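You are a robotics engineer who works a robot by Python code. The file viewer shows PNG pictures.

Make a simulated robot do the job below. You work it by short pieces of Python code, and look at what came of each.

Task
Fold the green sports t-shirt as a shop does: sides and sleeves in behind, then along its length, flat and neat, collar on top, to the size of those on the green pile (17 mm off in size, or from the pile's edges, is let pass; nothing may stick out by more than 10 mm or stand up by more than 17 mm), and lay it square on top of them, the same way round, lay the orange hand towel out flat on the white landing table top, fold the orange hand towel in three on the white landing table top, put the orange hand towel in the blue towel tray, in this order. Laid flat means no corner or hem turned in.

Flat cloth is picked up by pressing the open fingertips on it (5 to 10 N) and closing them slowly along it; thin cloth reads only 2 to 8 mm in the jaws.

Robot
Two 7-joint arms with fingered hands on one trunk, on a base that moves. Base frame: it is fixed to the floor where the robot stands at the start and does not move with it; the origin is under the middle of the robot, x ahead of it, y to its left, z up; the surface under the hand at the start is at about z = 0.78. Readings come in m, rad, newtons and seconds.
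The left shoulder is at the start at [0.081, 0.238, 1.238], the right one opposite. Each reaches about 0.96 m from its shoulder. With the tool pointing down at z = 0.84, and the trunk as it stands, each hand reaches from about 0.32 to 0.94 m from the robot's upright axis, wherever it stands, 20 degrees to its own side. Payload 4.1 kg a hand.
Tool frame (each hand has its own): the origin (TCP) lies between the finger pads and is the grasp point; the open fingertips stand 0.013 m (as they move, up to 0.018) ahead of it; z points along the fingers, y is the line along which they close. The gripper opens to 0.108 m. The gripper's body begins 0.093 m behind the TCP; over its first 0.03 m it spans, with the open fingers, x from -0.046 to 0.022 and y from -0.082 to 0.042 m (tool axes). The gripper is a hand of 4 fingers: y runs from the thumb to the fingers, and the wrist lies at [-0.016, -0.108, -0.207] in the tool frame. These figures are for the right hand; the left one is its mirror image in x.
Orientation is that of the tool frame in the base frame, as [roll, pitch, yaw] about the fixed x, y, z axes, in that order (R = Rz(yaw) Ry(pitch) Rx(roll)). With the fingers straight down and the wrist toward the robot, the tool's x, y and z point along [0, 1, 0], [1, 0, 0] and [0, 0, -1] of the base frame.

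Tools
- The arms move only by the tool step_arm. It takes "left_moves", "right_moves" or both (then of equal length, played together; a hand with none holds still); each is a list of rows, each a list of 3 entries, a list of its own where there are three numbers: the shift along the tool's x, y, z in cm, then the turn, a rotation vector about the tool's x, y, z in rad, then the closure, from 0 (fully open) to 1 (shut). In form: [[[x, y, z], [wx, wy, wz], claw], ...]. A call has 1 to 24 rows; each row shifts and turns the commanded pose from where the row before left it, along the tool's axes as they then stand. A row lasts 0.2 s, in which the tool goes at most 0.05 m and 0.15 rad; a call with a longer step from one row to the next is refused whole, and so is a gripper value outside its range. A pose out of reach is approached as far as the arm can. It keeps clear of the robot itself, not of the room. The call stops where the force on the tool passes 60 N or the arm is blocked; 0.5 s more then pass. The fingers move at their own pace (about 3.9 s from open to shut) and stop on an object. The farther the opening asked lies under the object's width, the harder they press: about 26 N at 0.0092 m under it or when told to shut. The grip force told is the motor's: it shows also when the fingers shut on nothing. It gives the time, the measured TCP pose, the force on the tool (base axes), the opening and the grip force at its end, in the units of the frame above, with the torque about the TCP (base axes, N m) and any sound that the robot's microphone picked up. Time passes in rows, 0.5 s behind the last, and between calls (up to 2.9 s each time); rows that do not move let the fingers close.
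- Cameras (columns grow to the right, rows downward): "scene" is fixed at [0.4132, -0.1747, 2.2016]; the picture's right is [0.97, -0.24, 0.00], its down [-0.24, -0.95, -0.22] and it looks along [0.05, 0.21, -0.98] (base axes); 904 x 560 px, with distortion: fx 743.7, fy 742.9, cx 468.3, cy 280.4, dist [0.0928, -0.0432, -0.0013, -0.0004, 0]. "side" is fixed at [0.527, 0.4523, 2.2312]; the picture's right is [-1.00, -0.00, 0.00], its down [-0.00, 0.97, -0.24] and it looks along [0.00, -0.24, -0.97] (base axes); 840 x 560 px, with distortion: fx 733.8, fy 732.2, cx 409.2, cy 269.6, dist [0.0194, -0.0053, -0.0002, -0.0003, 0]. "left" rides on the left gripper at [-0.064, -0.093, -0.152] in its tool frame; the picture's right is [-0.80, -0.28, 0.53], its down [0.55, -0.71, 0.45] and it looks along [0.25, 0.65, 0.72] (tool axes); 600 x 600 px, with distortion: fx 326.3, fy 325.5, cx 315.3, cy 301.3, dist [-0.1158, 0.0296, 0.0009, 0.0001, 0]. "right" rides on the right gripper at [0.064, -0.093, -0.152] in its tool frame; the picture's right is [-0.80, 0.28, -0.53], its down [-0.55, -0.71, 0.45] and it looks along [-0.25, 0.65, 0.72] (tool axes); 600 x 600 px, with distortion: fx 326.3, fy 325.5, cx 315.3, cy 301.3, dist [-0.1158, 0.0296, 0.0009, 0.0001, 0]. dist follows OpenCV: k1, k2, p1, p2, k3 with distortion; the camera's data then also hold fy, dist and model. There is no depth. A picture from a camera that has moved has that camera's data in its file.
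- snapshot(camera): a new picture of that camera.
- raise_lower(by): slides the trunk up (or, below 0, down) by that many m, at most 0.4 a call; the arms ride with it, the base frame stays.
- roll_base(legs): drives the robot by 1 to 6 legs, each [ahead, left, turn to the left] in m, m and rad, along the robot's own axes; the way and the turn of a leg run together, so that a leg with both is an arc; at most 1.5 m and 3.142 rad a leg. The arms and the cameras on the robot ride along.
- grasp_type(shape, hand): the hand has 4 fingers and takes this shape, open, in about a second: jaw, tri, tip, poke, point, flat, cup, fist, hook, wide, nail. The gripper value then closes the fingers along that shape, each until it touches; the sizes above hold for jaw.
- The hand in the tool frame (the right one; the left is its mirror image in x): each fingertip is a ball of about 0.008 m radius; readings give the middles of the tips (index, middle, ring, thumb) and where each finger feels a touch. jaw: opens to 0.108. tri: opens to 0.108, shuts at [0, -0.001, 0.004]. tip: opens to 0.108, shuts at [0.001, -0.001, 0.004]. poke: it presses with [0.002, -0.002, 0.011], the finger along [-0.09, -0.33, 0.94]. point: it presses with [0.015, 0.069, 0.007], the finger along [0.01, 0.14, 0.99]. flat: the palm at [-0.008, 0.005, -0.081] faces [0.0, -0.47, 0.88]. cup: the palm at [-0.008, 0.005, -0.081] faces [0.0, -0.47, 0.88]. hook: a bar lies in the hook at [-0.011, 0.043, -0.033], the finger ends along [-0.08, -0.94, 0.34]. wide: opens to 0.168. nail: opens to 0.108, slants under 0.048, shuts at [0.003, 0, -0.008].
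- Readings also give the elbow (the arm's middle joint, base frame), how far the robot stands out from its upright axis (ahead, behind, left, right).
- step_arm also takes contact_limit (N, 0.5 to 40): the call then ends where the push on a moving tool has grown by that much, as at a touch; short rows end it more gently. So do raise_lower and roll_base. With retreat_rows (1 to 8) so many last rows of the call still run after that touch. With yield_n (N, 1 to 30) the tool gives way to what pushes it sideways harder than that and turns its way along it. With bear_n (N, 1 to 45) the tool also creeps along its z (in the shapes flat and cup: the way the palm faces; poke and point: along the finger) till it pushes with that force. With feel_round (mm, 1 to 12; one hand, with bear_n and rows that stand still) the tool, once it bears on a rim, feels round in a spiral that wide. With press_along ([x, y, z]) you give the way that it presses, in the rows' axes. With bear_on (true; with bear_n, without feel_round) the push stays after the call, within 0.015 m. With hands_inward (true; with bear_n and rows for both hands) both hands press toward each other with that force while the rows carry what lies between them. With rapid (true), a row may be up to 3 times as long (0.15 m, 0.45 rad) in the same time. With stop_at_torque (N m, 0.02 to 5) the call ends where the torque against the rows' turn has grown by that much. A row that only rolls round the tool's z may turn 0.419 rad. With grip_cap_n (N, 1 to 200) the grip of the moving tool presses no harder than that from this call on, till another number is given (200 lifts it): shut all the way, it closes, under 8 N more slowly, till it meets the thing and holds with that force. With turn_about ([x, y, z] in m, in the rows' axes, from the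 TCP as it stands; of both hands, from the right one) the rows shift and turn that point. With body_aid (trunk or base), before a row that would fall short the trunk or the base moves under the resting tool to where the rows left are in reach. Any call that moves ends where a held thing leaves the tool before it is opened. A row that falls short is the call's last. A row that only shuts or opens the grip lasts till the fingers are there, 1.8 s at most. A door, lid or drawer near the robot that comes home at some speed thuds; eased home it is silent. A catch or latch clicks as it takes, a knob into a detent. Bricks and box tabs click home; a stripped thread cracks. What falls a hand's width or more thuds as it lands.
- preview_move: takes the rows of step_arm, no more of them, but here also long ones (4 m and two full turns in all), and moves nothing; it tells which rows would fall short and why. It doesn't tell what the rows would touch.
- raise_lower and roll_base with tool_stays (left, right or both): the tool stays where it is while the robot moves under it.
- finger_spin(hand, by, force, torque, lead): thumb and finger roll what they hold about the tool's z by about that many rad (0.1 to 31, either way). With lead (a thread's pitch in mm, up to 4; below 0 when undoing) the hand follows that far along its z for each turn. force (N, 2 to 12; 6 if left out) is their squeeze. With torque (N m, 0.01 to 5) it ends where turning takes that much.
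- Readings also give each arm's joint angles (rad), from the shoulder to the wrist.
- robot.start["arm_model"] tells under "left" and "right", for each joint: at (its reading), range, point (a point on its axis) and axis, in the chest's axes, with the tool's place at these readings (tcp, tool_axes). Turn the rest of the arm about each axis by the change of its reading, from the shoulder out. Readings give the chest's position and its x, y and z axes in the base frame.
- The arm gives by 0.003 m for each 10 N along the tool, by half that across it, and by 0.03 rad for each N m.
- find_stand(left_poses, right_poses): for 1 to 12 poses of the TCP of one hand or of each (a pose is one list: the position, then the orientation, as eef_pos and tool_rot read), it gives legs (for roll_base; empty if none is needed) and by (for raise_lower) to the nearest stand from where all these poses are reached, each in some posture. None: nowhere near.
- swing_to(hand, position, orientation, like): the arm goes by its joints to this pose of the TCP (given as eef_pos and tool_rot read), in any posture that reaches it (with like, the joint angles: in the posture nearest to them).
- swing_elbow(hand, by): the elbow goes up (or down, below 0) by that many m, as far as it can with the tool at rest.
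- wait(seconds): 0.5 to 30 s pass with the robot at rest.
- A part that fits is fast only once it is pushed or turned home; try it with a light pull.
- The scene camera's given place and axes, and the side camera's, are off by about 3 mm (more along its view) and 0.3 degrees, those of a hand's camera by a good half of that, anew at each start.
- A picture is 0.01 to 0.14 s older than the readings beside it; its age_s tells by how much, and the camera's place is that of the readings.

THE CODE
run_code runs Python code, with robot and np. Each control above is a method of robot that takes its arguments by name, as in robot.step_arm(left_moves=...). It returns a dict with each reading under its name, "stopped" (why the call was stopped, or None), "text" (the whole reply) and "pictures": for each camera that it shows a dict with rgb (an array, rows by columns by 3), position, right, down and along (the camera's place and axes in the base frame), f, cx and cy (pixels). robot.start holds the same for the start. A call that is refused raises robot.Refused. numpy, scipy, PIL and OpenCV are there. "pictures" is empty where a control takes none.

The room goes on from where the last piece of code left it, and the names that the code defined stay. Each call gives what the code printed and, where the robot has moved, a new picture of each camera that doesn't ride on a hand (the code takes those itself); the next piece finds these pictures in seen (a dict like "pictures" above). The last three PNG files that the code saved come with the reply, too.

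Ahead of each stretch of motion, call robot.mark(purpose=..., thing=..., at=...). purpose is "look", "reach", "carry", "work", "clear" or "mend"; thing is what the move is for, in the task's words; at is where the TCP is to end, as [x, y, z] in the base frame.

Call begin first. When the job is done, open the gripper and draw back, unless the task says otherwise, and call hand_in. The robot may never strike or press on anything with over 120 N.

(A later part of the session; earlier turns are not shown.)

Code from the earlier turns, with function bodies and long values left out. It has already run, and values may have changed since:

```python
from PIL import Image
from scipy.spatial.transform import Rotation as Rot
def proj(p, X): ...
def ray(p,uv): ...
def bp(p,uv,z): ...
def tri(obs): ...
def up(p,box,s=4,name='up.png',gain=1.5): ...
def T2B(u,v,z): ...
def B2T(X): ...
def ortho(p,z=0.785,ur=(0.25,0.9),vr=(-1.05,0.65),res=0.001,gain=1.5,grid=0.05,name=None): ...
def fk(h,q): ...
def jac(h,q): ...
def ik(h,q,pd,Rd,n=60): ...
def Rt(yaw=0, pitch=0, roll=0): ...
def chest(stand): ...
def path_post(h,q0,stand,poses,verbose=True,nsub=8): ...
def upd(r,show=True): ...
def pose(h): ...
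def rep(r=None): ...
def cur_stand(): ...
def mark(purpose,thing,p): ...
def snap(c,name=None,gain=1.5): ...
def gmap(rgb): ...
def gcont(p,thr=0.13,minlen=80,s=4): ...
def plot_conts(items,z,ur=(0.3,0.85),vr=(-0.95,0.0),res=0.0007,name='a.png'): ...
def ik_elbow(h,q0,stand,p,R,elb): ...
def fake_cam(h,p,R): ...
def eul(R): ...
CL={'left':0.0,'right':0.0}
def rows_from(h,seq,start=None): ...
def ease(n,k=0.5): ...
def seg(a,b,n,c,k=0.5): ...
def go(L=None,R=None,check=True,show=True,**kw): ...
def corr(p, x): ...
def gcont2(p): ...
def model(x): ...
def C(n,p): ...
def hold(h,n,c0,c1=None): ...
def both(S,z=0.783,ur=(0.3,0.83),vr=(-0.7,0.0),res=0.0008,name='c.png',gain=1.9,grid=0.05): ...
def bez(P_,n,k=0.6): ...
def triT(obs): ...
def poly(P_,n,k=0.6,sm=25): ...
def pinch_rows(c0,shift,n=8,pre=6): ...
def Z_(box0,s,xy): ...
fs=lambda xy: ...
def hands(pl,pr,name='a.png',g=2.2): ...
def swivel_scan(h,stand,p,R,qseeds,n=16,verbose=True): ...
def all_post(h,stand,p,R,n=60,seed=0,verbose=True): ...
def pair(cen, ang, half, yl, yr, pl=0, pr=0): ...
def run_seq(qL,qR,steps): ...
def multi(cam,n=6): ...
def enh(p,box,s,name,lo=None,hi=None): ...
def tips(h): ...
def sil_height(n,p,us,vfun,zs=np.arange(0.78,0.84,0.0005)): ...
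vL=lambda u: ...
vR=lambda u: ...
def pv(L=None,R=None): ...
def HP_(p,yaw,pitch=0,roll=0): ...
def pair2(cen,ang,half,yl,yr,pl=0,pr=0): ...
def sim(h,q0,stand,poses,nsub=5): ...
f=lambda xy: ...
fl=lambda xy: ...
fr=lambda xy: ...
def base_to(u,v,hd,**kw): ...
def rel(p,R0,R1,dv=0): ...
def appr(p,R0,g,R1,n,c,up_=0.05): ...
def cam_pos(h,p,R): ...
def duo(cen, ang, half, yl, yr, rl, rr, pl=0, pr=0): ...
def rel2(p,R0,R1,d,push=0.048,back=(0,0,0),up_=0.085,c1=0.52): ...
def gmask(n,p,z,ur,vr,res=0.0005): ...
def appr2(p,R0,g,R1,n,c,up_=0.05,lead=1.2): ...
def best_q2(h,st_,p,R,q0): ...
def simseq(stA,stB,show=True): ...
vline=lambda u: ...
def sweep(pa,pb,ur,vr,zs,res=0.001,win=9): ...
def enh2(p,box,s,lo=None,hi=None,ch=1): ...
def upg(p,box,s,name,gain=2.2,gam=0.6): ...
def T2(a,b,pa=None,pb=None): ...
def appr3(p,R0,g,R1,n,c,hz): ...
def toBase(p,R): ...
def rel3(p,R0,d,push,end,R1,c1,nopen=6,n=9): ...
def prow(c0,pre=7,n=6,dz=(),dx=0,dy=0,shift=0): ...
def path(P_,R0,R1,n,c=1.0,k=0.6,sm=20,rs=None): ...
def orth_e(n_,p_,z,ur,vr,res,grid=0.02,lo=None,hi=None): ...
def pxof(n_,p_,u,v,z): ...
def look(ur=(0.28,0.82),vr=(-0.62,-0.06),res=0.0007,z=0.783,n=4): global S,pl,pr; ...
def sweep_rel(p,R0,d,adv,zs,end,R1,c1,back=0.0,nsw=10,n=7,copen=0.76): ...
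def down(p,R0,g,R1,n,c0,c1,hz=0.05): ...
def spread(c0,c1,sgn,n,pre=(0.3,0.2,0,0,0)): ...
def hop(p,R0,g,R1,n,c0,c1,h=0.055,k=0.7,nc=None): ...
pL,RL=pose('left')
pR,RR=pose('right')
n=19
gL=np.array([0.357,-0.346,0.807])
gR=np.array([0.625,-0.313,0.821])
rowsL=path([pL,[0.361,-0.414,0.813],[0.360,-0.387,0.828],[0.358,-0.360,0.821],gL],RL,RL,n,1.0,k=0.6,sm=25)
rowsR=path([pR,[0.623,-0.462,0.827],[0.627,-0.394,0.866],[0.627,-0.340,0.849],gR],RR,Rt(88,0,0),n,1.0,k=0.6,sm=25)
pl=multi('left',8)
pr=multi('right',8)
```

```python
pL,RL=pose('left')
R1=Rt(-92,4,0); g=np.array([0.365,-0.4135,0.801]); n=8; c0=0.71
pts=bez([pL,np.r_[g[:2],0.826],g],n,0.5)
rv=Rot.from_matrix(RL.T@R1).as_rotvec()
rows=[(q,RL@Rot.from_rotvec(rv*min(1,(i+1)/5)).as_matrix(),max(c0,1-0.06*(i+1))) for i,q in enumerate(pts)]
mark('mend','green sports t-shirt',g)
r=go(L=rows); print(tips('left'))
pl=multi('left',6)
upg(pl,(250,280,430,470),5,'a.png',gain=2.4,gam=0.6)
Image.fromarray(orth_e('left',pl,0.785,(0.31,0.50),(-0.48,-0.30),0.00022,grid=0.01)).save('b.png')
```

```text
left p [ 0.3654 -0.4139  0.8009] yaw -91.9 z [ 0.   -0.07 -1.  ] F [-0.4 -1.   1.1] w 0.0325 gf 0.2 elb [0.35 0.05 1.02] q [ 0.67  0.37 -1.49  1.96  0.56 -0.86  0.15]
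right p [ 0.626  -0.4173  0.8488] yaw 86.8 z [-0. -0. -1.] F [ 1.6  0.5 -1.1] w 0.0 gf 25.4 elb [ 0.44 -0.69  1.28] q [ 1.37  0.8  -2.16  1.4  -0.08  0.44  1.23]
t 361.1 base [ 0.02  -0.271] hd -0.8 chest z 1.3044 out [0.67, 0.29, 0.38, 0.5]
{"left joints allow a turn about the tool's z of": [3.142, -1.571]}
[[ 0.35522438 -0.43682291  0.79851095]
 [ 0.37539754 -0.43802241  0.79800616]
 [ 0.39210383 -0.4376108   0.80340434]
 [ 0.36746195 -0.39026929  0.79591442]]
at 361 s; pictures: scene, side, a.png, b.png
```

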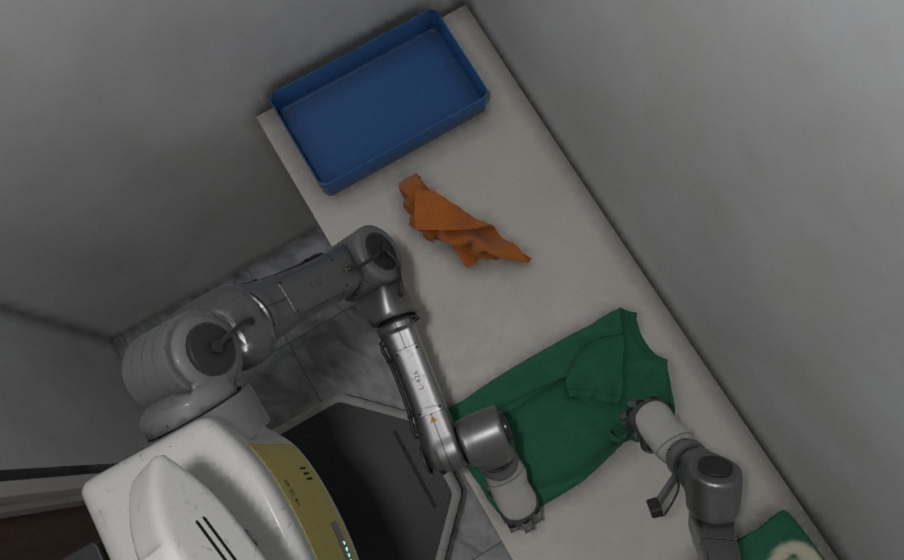

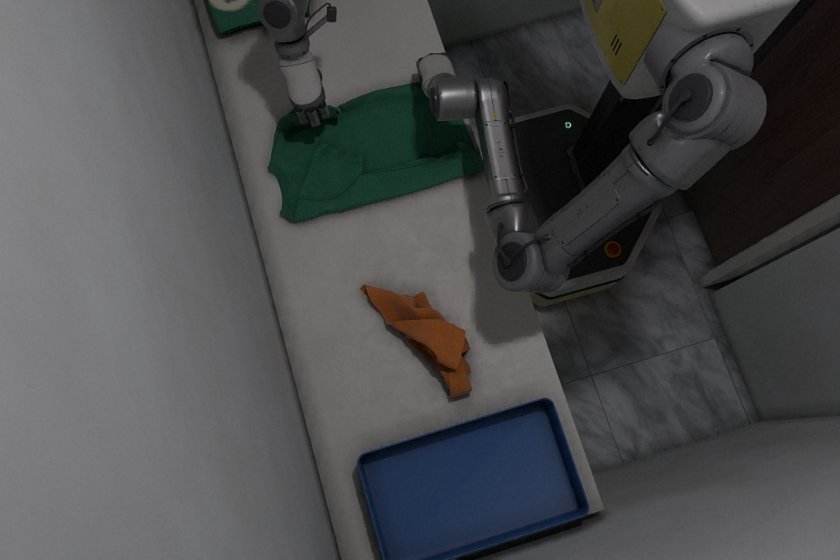

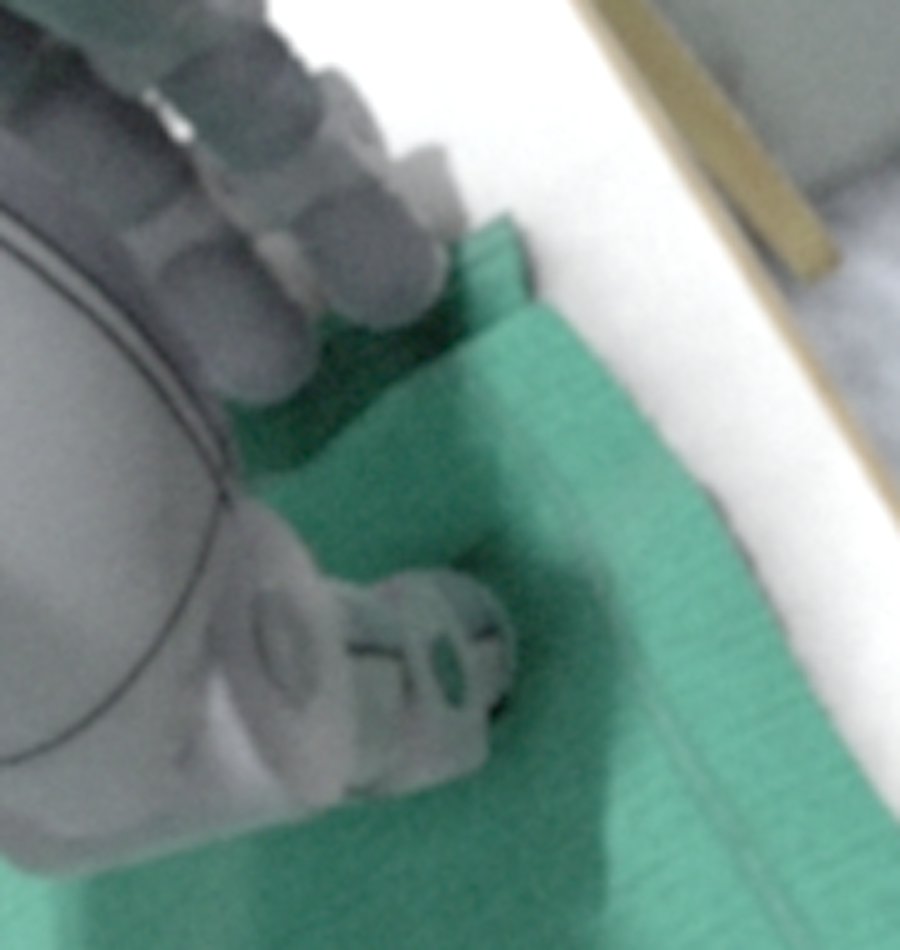

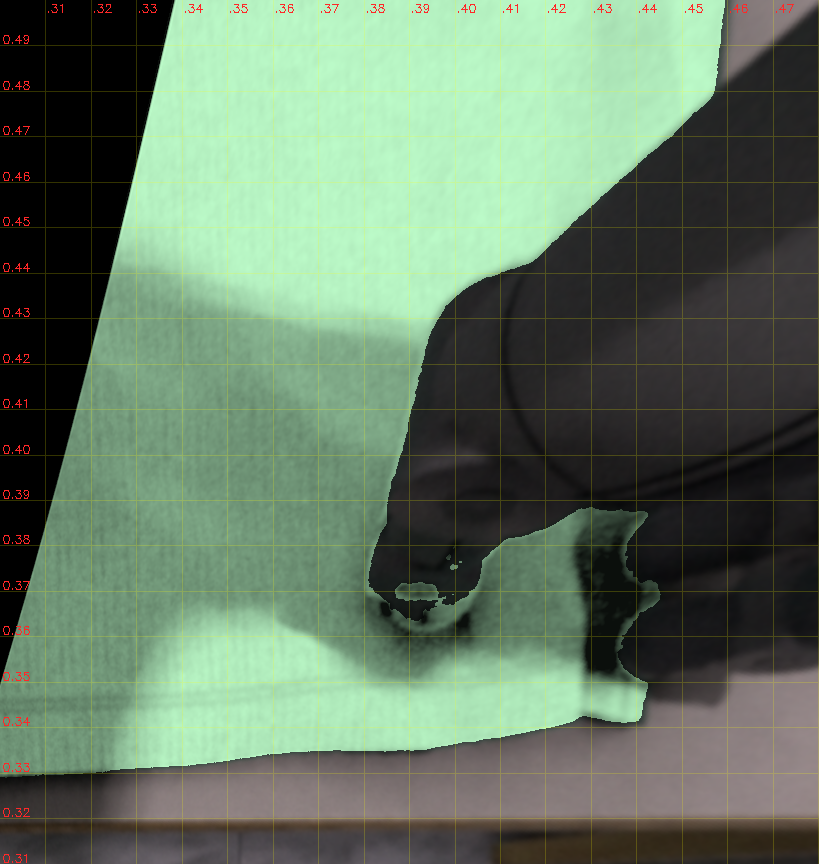

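```python
rows=prow(0.71,pre=6,n=8,dz=(0.35,0.3),shift=-0.002); rows[0][1][0]=float(np.radians(1.2))
mark('mend','green sports t-shirt',[0.365,-0.412,0.793])
r=upd(robot.step_arm(left_moves=rows,bear_n=8)); CL['left']=1.0
print(tips('left'))
pl=multi('left',6)
upg(pl,(250,280,430,470),5,'a.png',gain=2.4,gam=0.6)
```

```text
left p [ 0.366  -0.4141  0.7931] yaw -91.9 z [ 0.   -0.05 -1.  ] F [-0.5 -2.8  9.7] w 0.0049 gf 25.9 elb [0.35 0.04 1.02] q [ 0.67  0.36 -1.5   1.93  0.56 -0.86  0.15]
right p [ 0.6258 -0.4171  0.8489] yaw 86.8 z [-0. -0. -1.] F [ 1.9  0.3 -1. ] w 0.0 gf 26.0 elb [ 0.44 -0.69  1.28] q [ 1.36  0.8  -2.16  1.4  -0.08  0.44  1.23]
t 365.2 base [ 0.02  -0.271] hd -0.8 chest z 1.3045 out [0.67, 0.29, 0.38, 0.5]
{'left_mean force': [0.66, -3.51, 9.33], 'right_mean force': [1.66, 0.79, -0.99], "left joints allow a turn about the tool's z of": [2.967, -1.571]}
[[ 0.35678097 -0.42525498  0.78939975]
 [ 0.37601308 -0.42453667  0.79026587]
 [ 0.39284104 -0.42070049  0.79356487]
 [ 0.3644616  -0.41055676  0.7916021 ]]
at 366 s; pictures: scene, side, a.png
```

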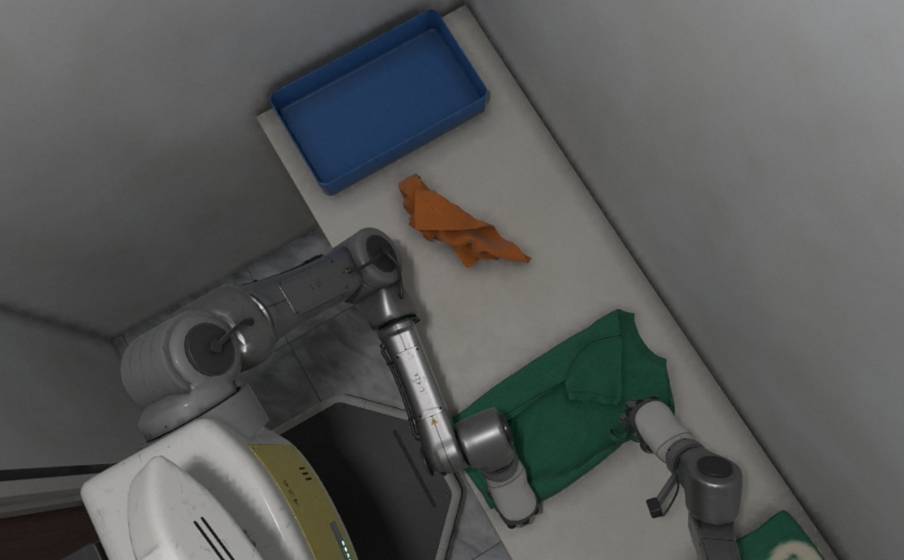

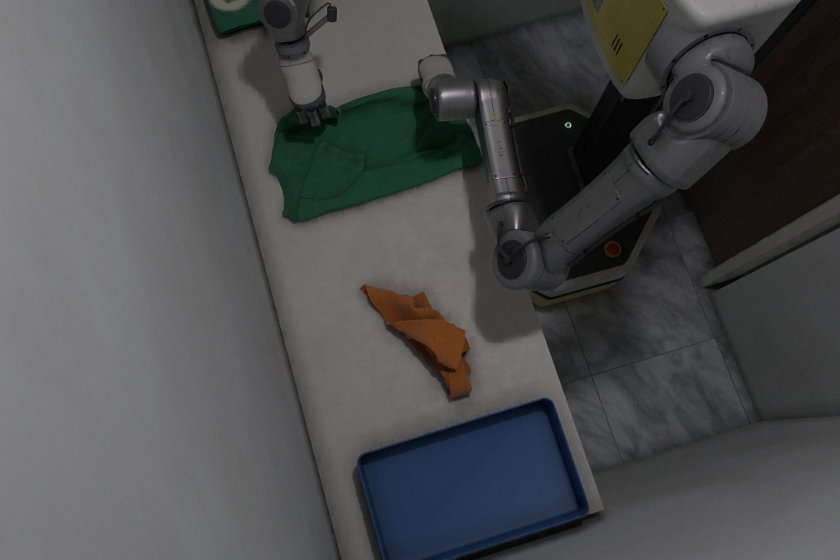

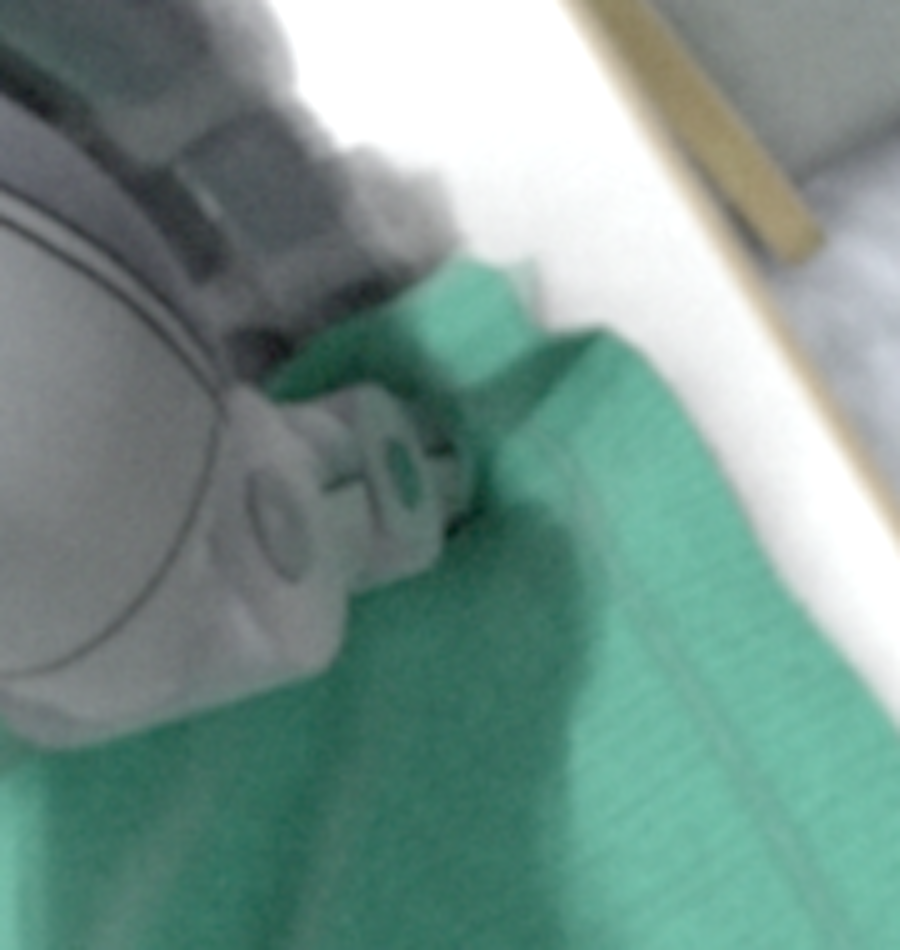

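```python
look(vr=(-0.50,-0.14),res=0.00055,n=6,z=0.787)
```

```text
at 366 s; pictures: c.png, a.png
```

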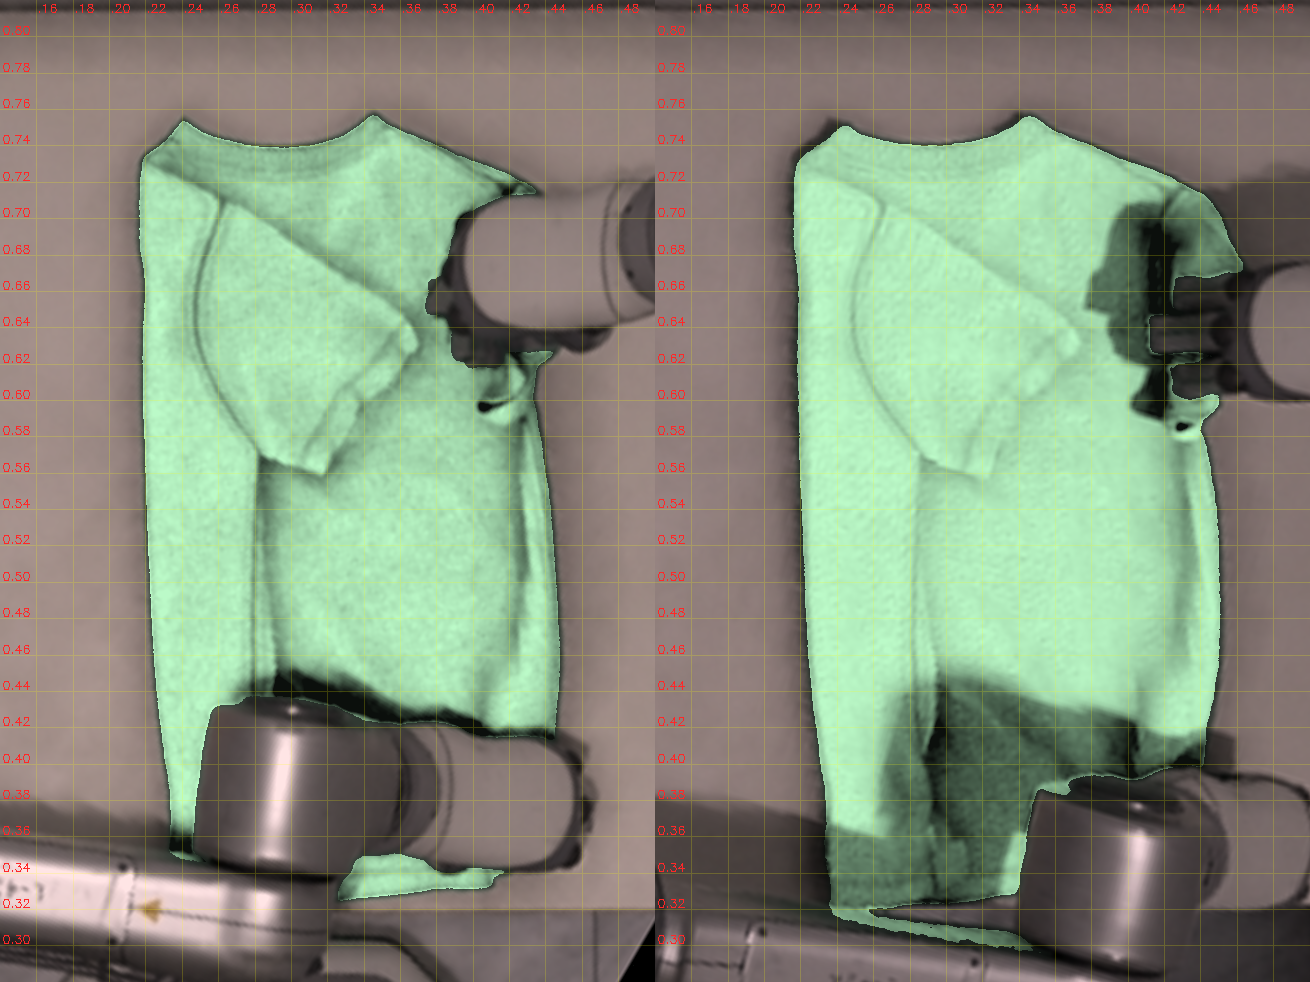

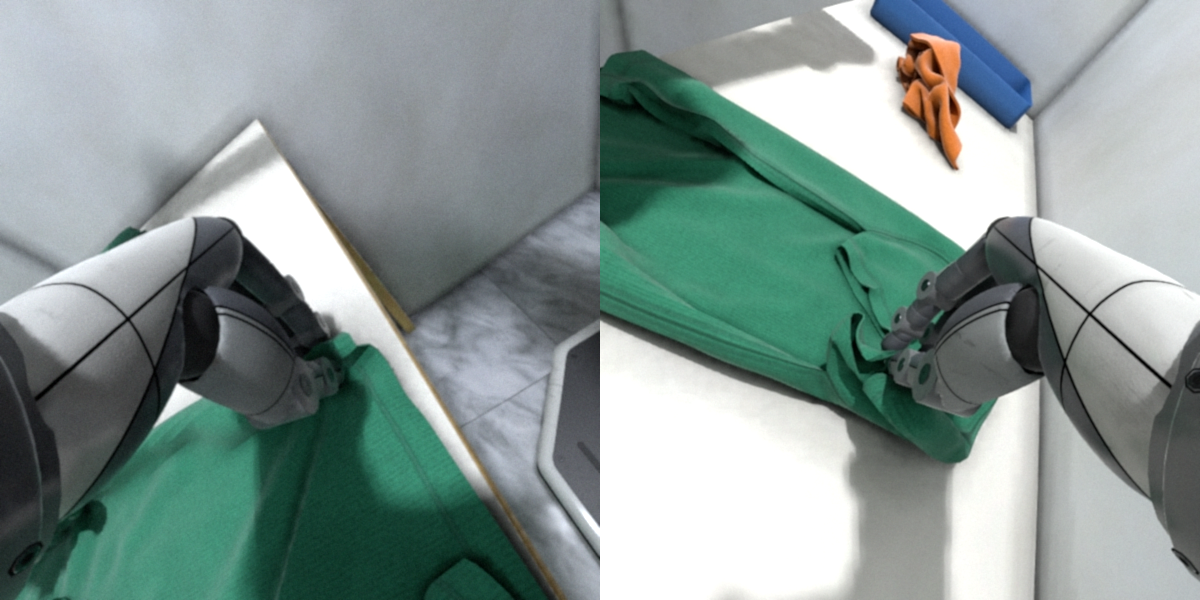

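```python
pL,RL=pose('left'); pR,RR=pose('right')
n=15
gL=np.array([0.361,-0.358,0.808]); gR=np.array([0.628,-0.316,0.822])
rowsL=path([pL,[0.366,-0.410,0.812],[0.364,-0.392,0.824],[0.362,-0.370,0.820],gL],RL,Rt(-90,2,0),n,1.0,k=0.6,sm=25)
rowsR=path([pR,[0.628,-0.392,0.864],[0.629,-0.342,0.850],gR],RR,Rt(88,0,0),n,1.0,k=0.8,sm=25)
mark('work','green sports t-shirt',gR)
r=go(L=rowsL,R=rowsR)
look(vr=(-0.50,-0.14),res=0.00055,n=6,z=0.787)
```

```text
left p [ 0.3598 -0.3573  0.8041] yaw -90.0 z [ 0.   -0.03 -1.  ] F [-2.5 -1.8  1.7] w 0.0028 gf 25.7 elb [0.33 0.1  1.03] q [ 0.63  0.5  -1.49  2.08  0.52 -0.9   0.18]
right p [ 0.6281 -0.3163  0.8223] yaw 87.8 z [ 0. -0. -1.] F [ 1.2 -0.9 -1. ] w 0.0 gf 25.7 elb [ 0.47 -0.61  1.26] q [ 1.37  0.58 -2.16  1.3  -0.05  0.36  1.31]
t 370.4 base [ 0.02  -0.271] hd -0.8 chest z 1.3044 out [0.67, 0.29, 0.44, 0.42]
{"left joints allow a turn about the tool's z of": [3.84, -1.92], "right joints allow a turn about the tool's z of": [3.316, -1.396]}
at 371 s; pictures: scene, side, c.png, a.png
```

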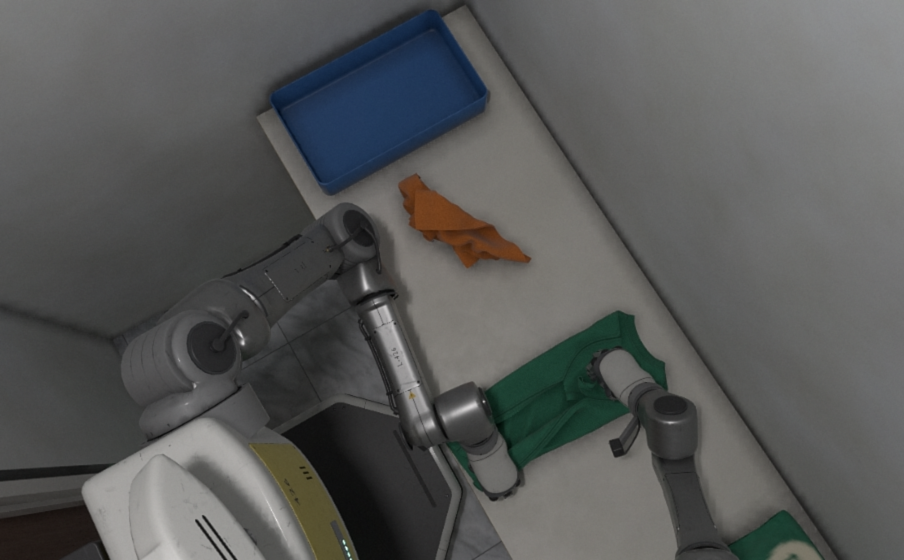

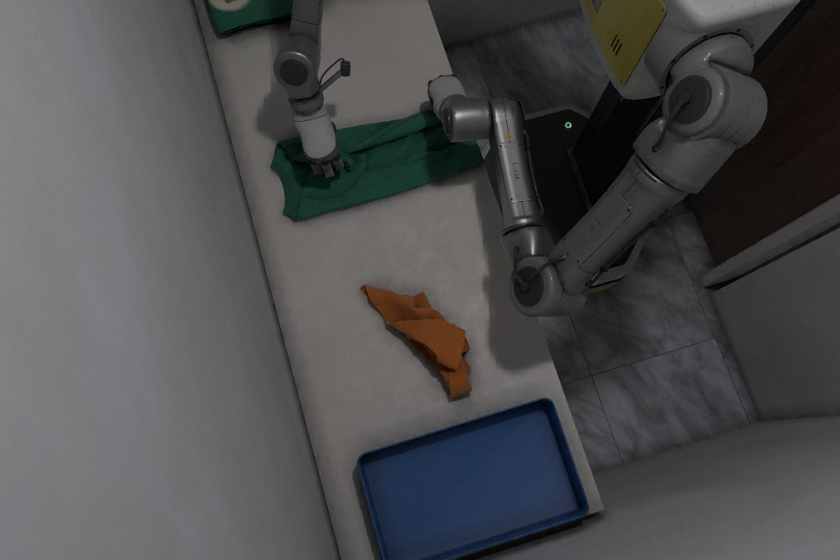

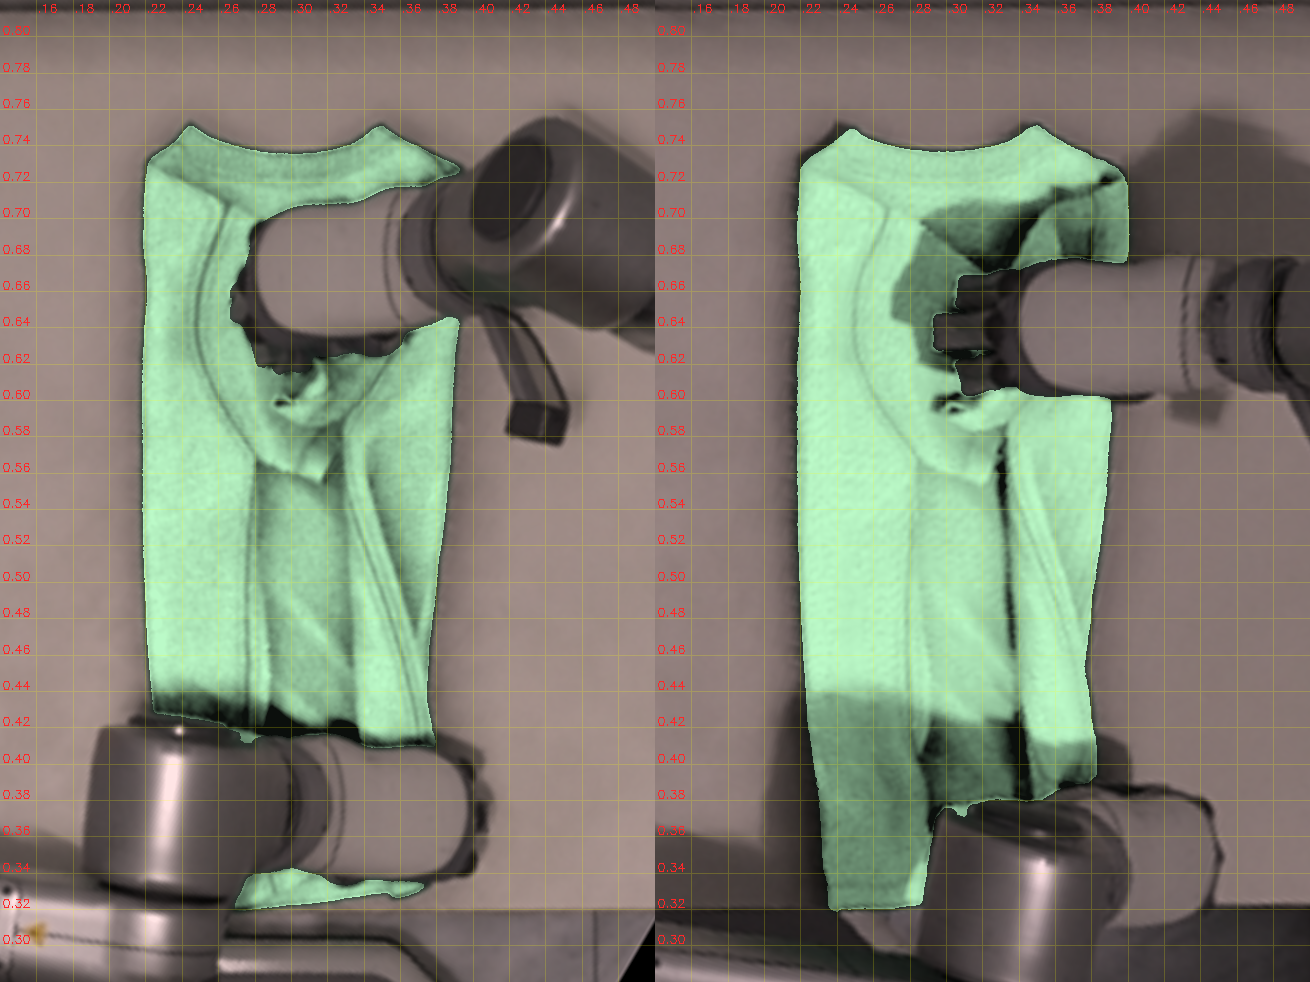

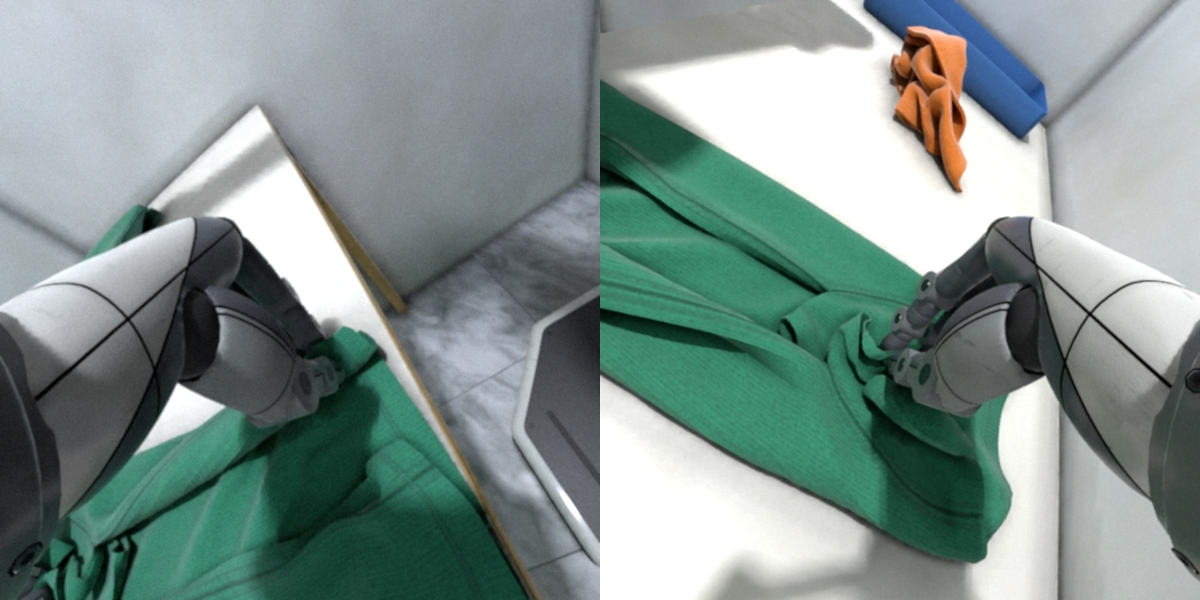

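```python
pL,RL=pose('left'); pR,RR=pose('right')
n=8
gL=np.array([0.361,-0.381,0.809]); gR=np.array([0.617,-0.311,0.818])
rowsL=path([pL,[0.360,-0.364,0.817],[0.361,-0.376,0.817],gL],RL,RL,n,1.0,k=0.6,sm=25)
rowsR=seg((pR,RR),(gR,RR),n,1.0,0.7)
mark('work','green sports t-shirt',gR)
r=go(L=rowsL,R=rowsR)
look(vr=(-0.50,-0.14),res=0.00055,n=6,z=0.787)
```

```text
left p [ 0.361  -0.3812  0.8086] yaw -90.0 z [ 0.   -0.03 -1.  ] F [-1.6 -1.   1.1] w 0.0028 gf 25.8 elb [0.34 0.07 1.02] q [ 0.65  0.44 -1.48  2.05  0.53 -0.93  0.19]
right p [ 0.6171 -0.311   0.8178] yaw 87.8 z [ 0. -0. -1.] F [ 1.7 -1.4 -0.5] w 0.0 gf 25.9 elb [ 0.47 -0.62  1.25] q [ 1.36  0.58 -2.16  1.33 -0.06  0.32  1.31]
t 372.7 base [ 0.02  -0.271] hd -0.8 chest z 1.3044 out [0.66, 0.29, 0.41, 0.42]
{"left joints allow a turn about the tool's z of": [3.665, -1.745], "right joints allow a turn about the tool's z of": [3.316, -6.283]}
at 373 s; pictures: scene, side, c.png, a.png
```

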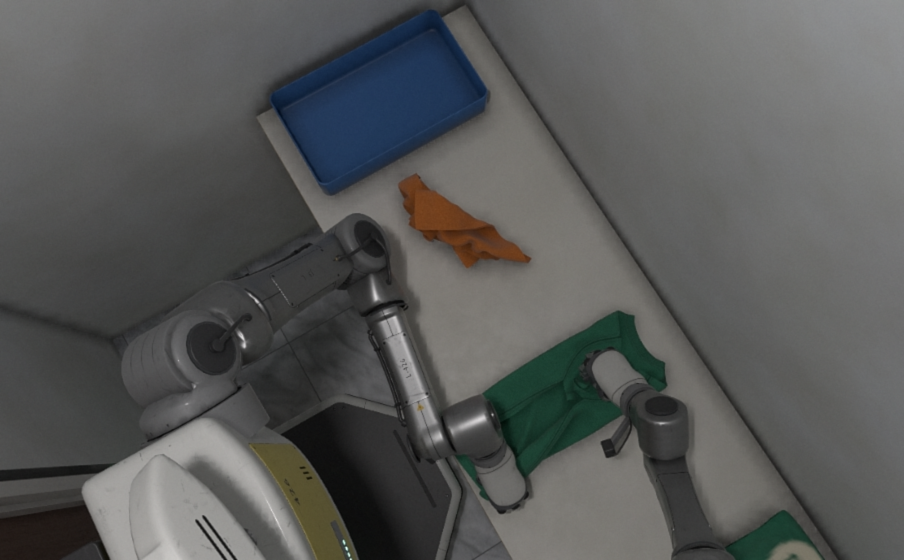

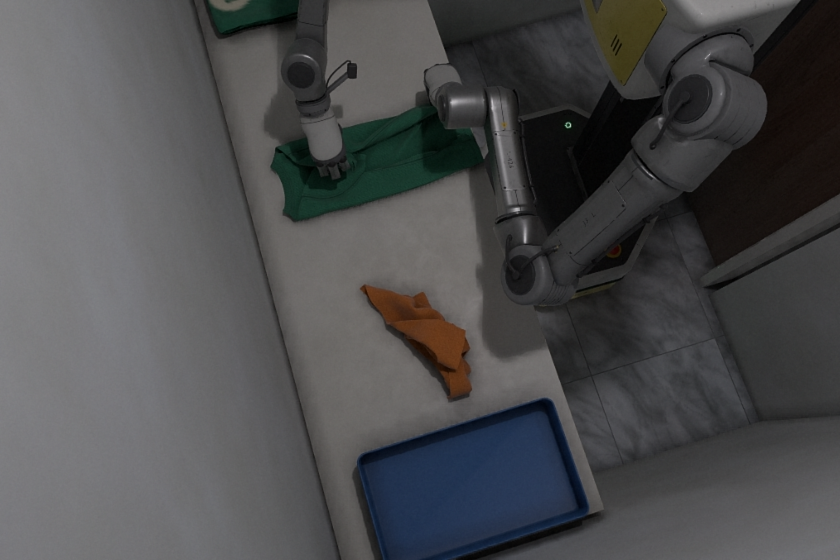

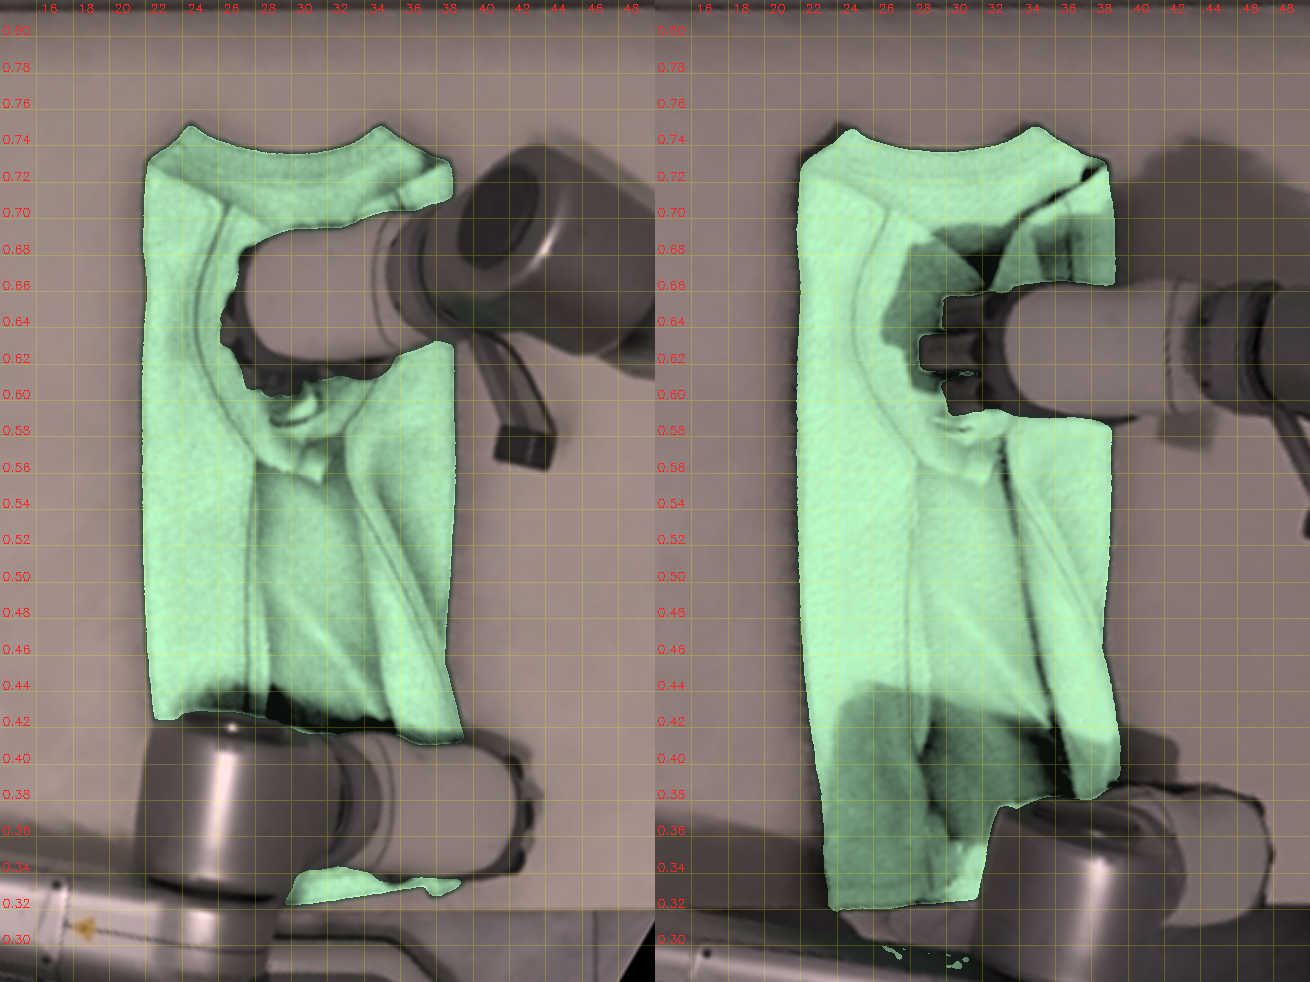

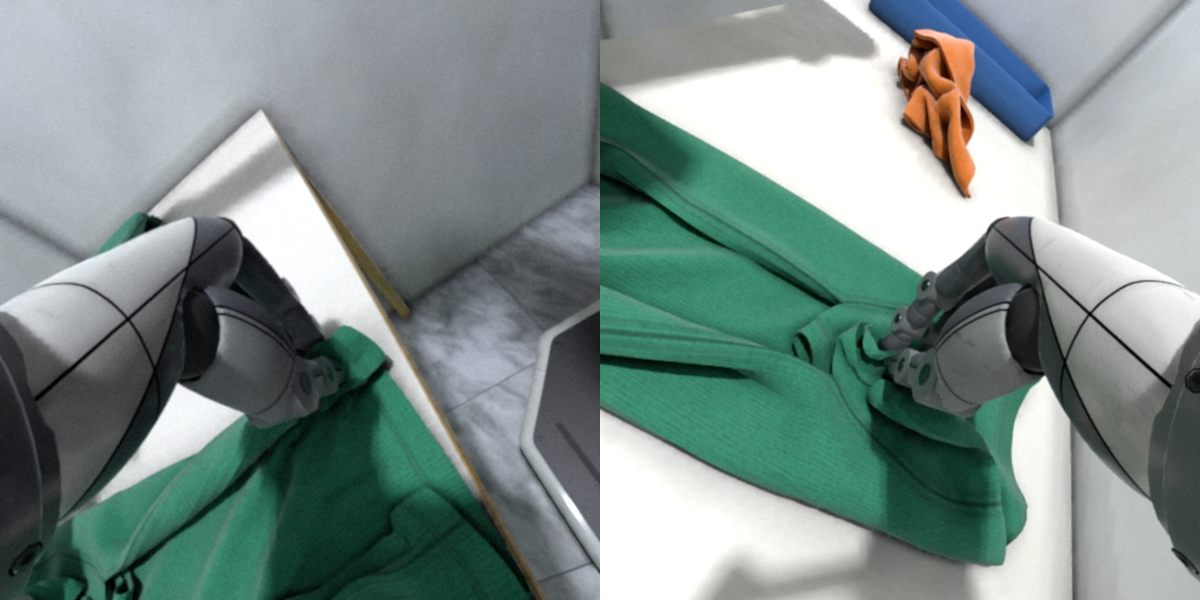

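```python
pR,RR=pose('right')
eR=np.array([0.635,-0.255,0.865])
rowsR=sweep_rel(pR,RR,[0,1,0],0.05,0.813,eR,Rt(100,0,0),0.76,n=5,copen=0.80)
print(np.round([np.r_[a[0],a[2]] for a in rowsR],3))
mark('clear','green sports t-shirt',eR)
r=go(R=rowsR)
look(vr=(-0.50,-0.14),res=0.00055,n=6,z=0.787)
```

```text
[[ 0.617 -0.311  0.816  0.948]
 [ 0.617 -0.31   0.815  0.896]
 [ 0.617 -0.307  0.813  0.844]
 [ 0.617 -0.303  0.813  0.8  ]
 [ 0.617 -0.296  0.813  0.8  ]
 [ 0.617 -0.289  0.813  0.8  ]
 [ 0.617 -0.281  0.813  0.8  ]
 [ 0.617 -0.273  0.813  0.8  ]
 [ 0.617 -0.267  0.813  0.8  ]
 [ 0.617 -0.261  0.813  0.8  ]
 [ 0.618 -0.253  0.819  0.787]
 [ 0.621 -0.251  0.832  0.773]
 [ 0.624 -0.252  0.845  0.76 ]
 [ 0.629 -0.254  0.857  0.76 ]
 [ 0.635 -0.255  0.865  0.76 ]]
left p [ 0.3611 -0.3808  0.8086] yaw -90.0 z [ 0.   -0.03 -1.  ] F [-1.6 -1.   1.2] w 0.0028 gf 25.9 elb [0.34 0.07 1.02] q [ 0.65  0.44 -1.48  2.05  0.53 -0.93  0.2 ]
right p [ 0.6354 -0.2552  0.8651] yaw 100.4 z [-0.  0. -1.] F [ 0.2 -0.6 -1. ] w 0.0259 gf 0.0 elb [ 0.49 -0.56  1.28] q [ 1.48  0.44 -2.2   1.18 -0.04  0.57  1.29]
t 376.2 base [ 0.02  -0.271] hd -0.8 chest z 1.3044 out [0.7, 0.29, 0.41, 0.36]
{"right joints allow a turn about the tool's z of": [3.491, -1.047]}
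at 376 s; pictures: scene, side, c.png, a.png
```

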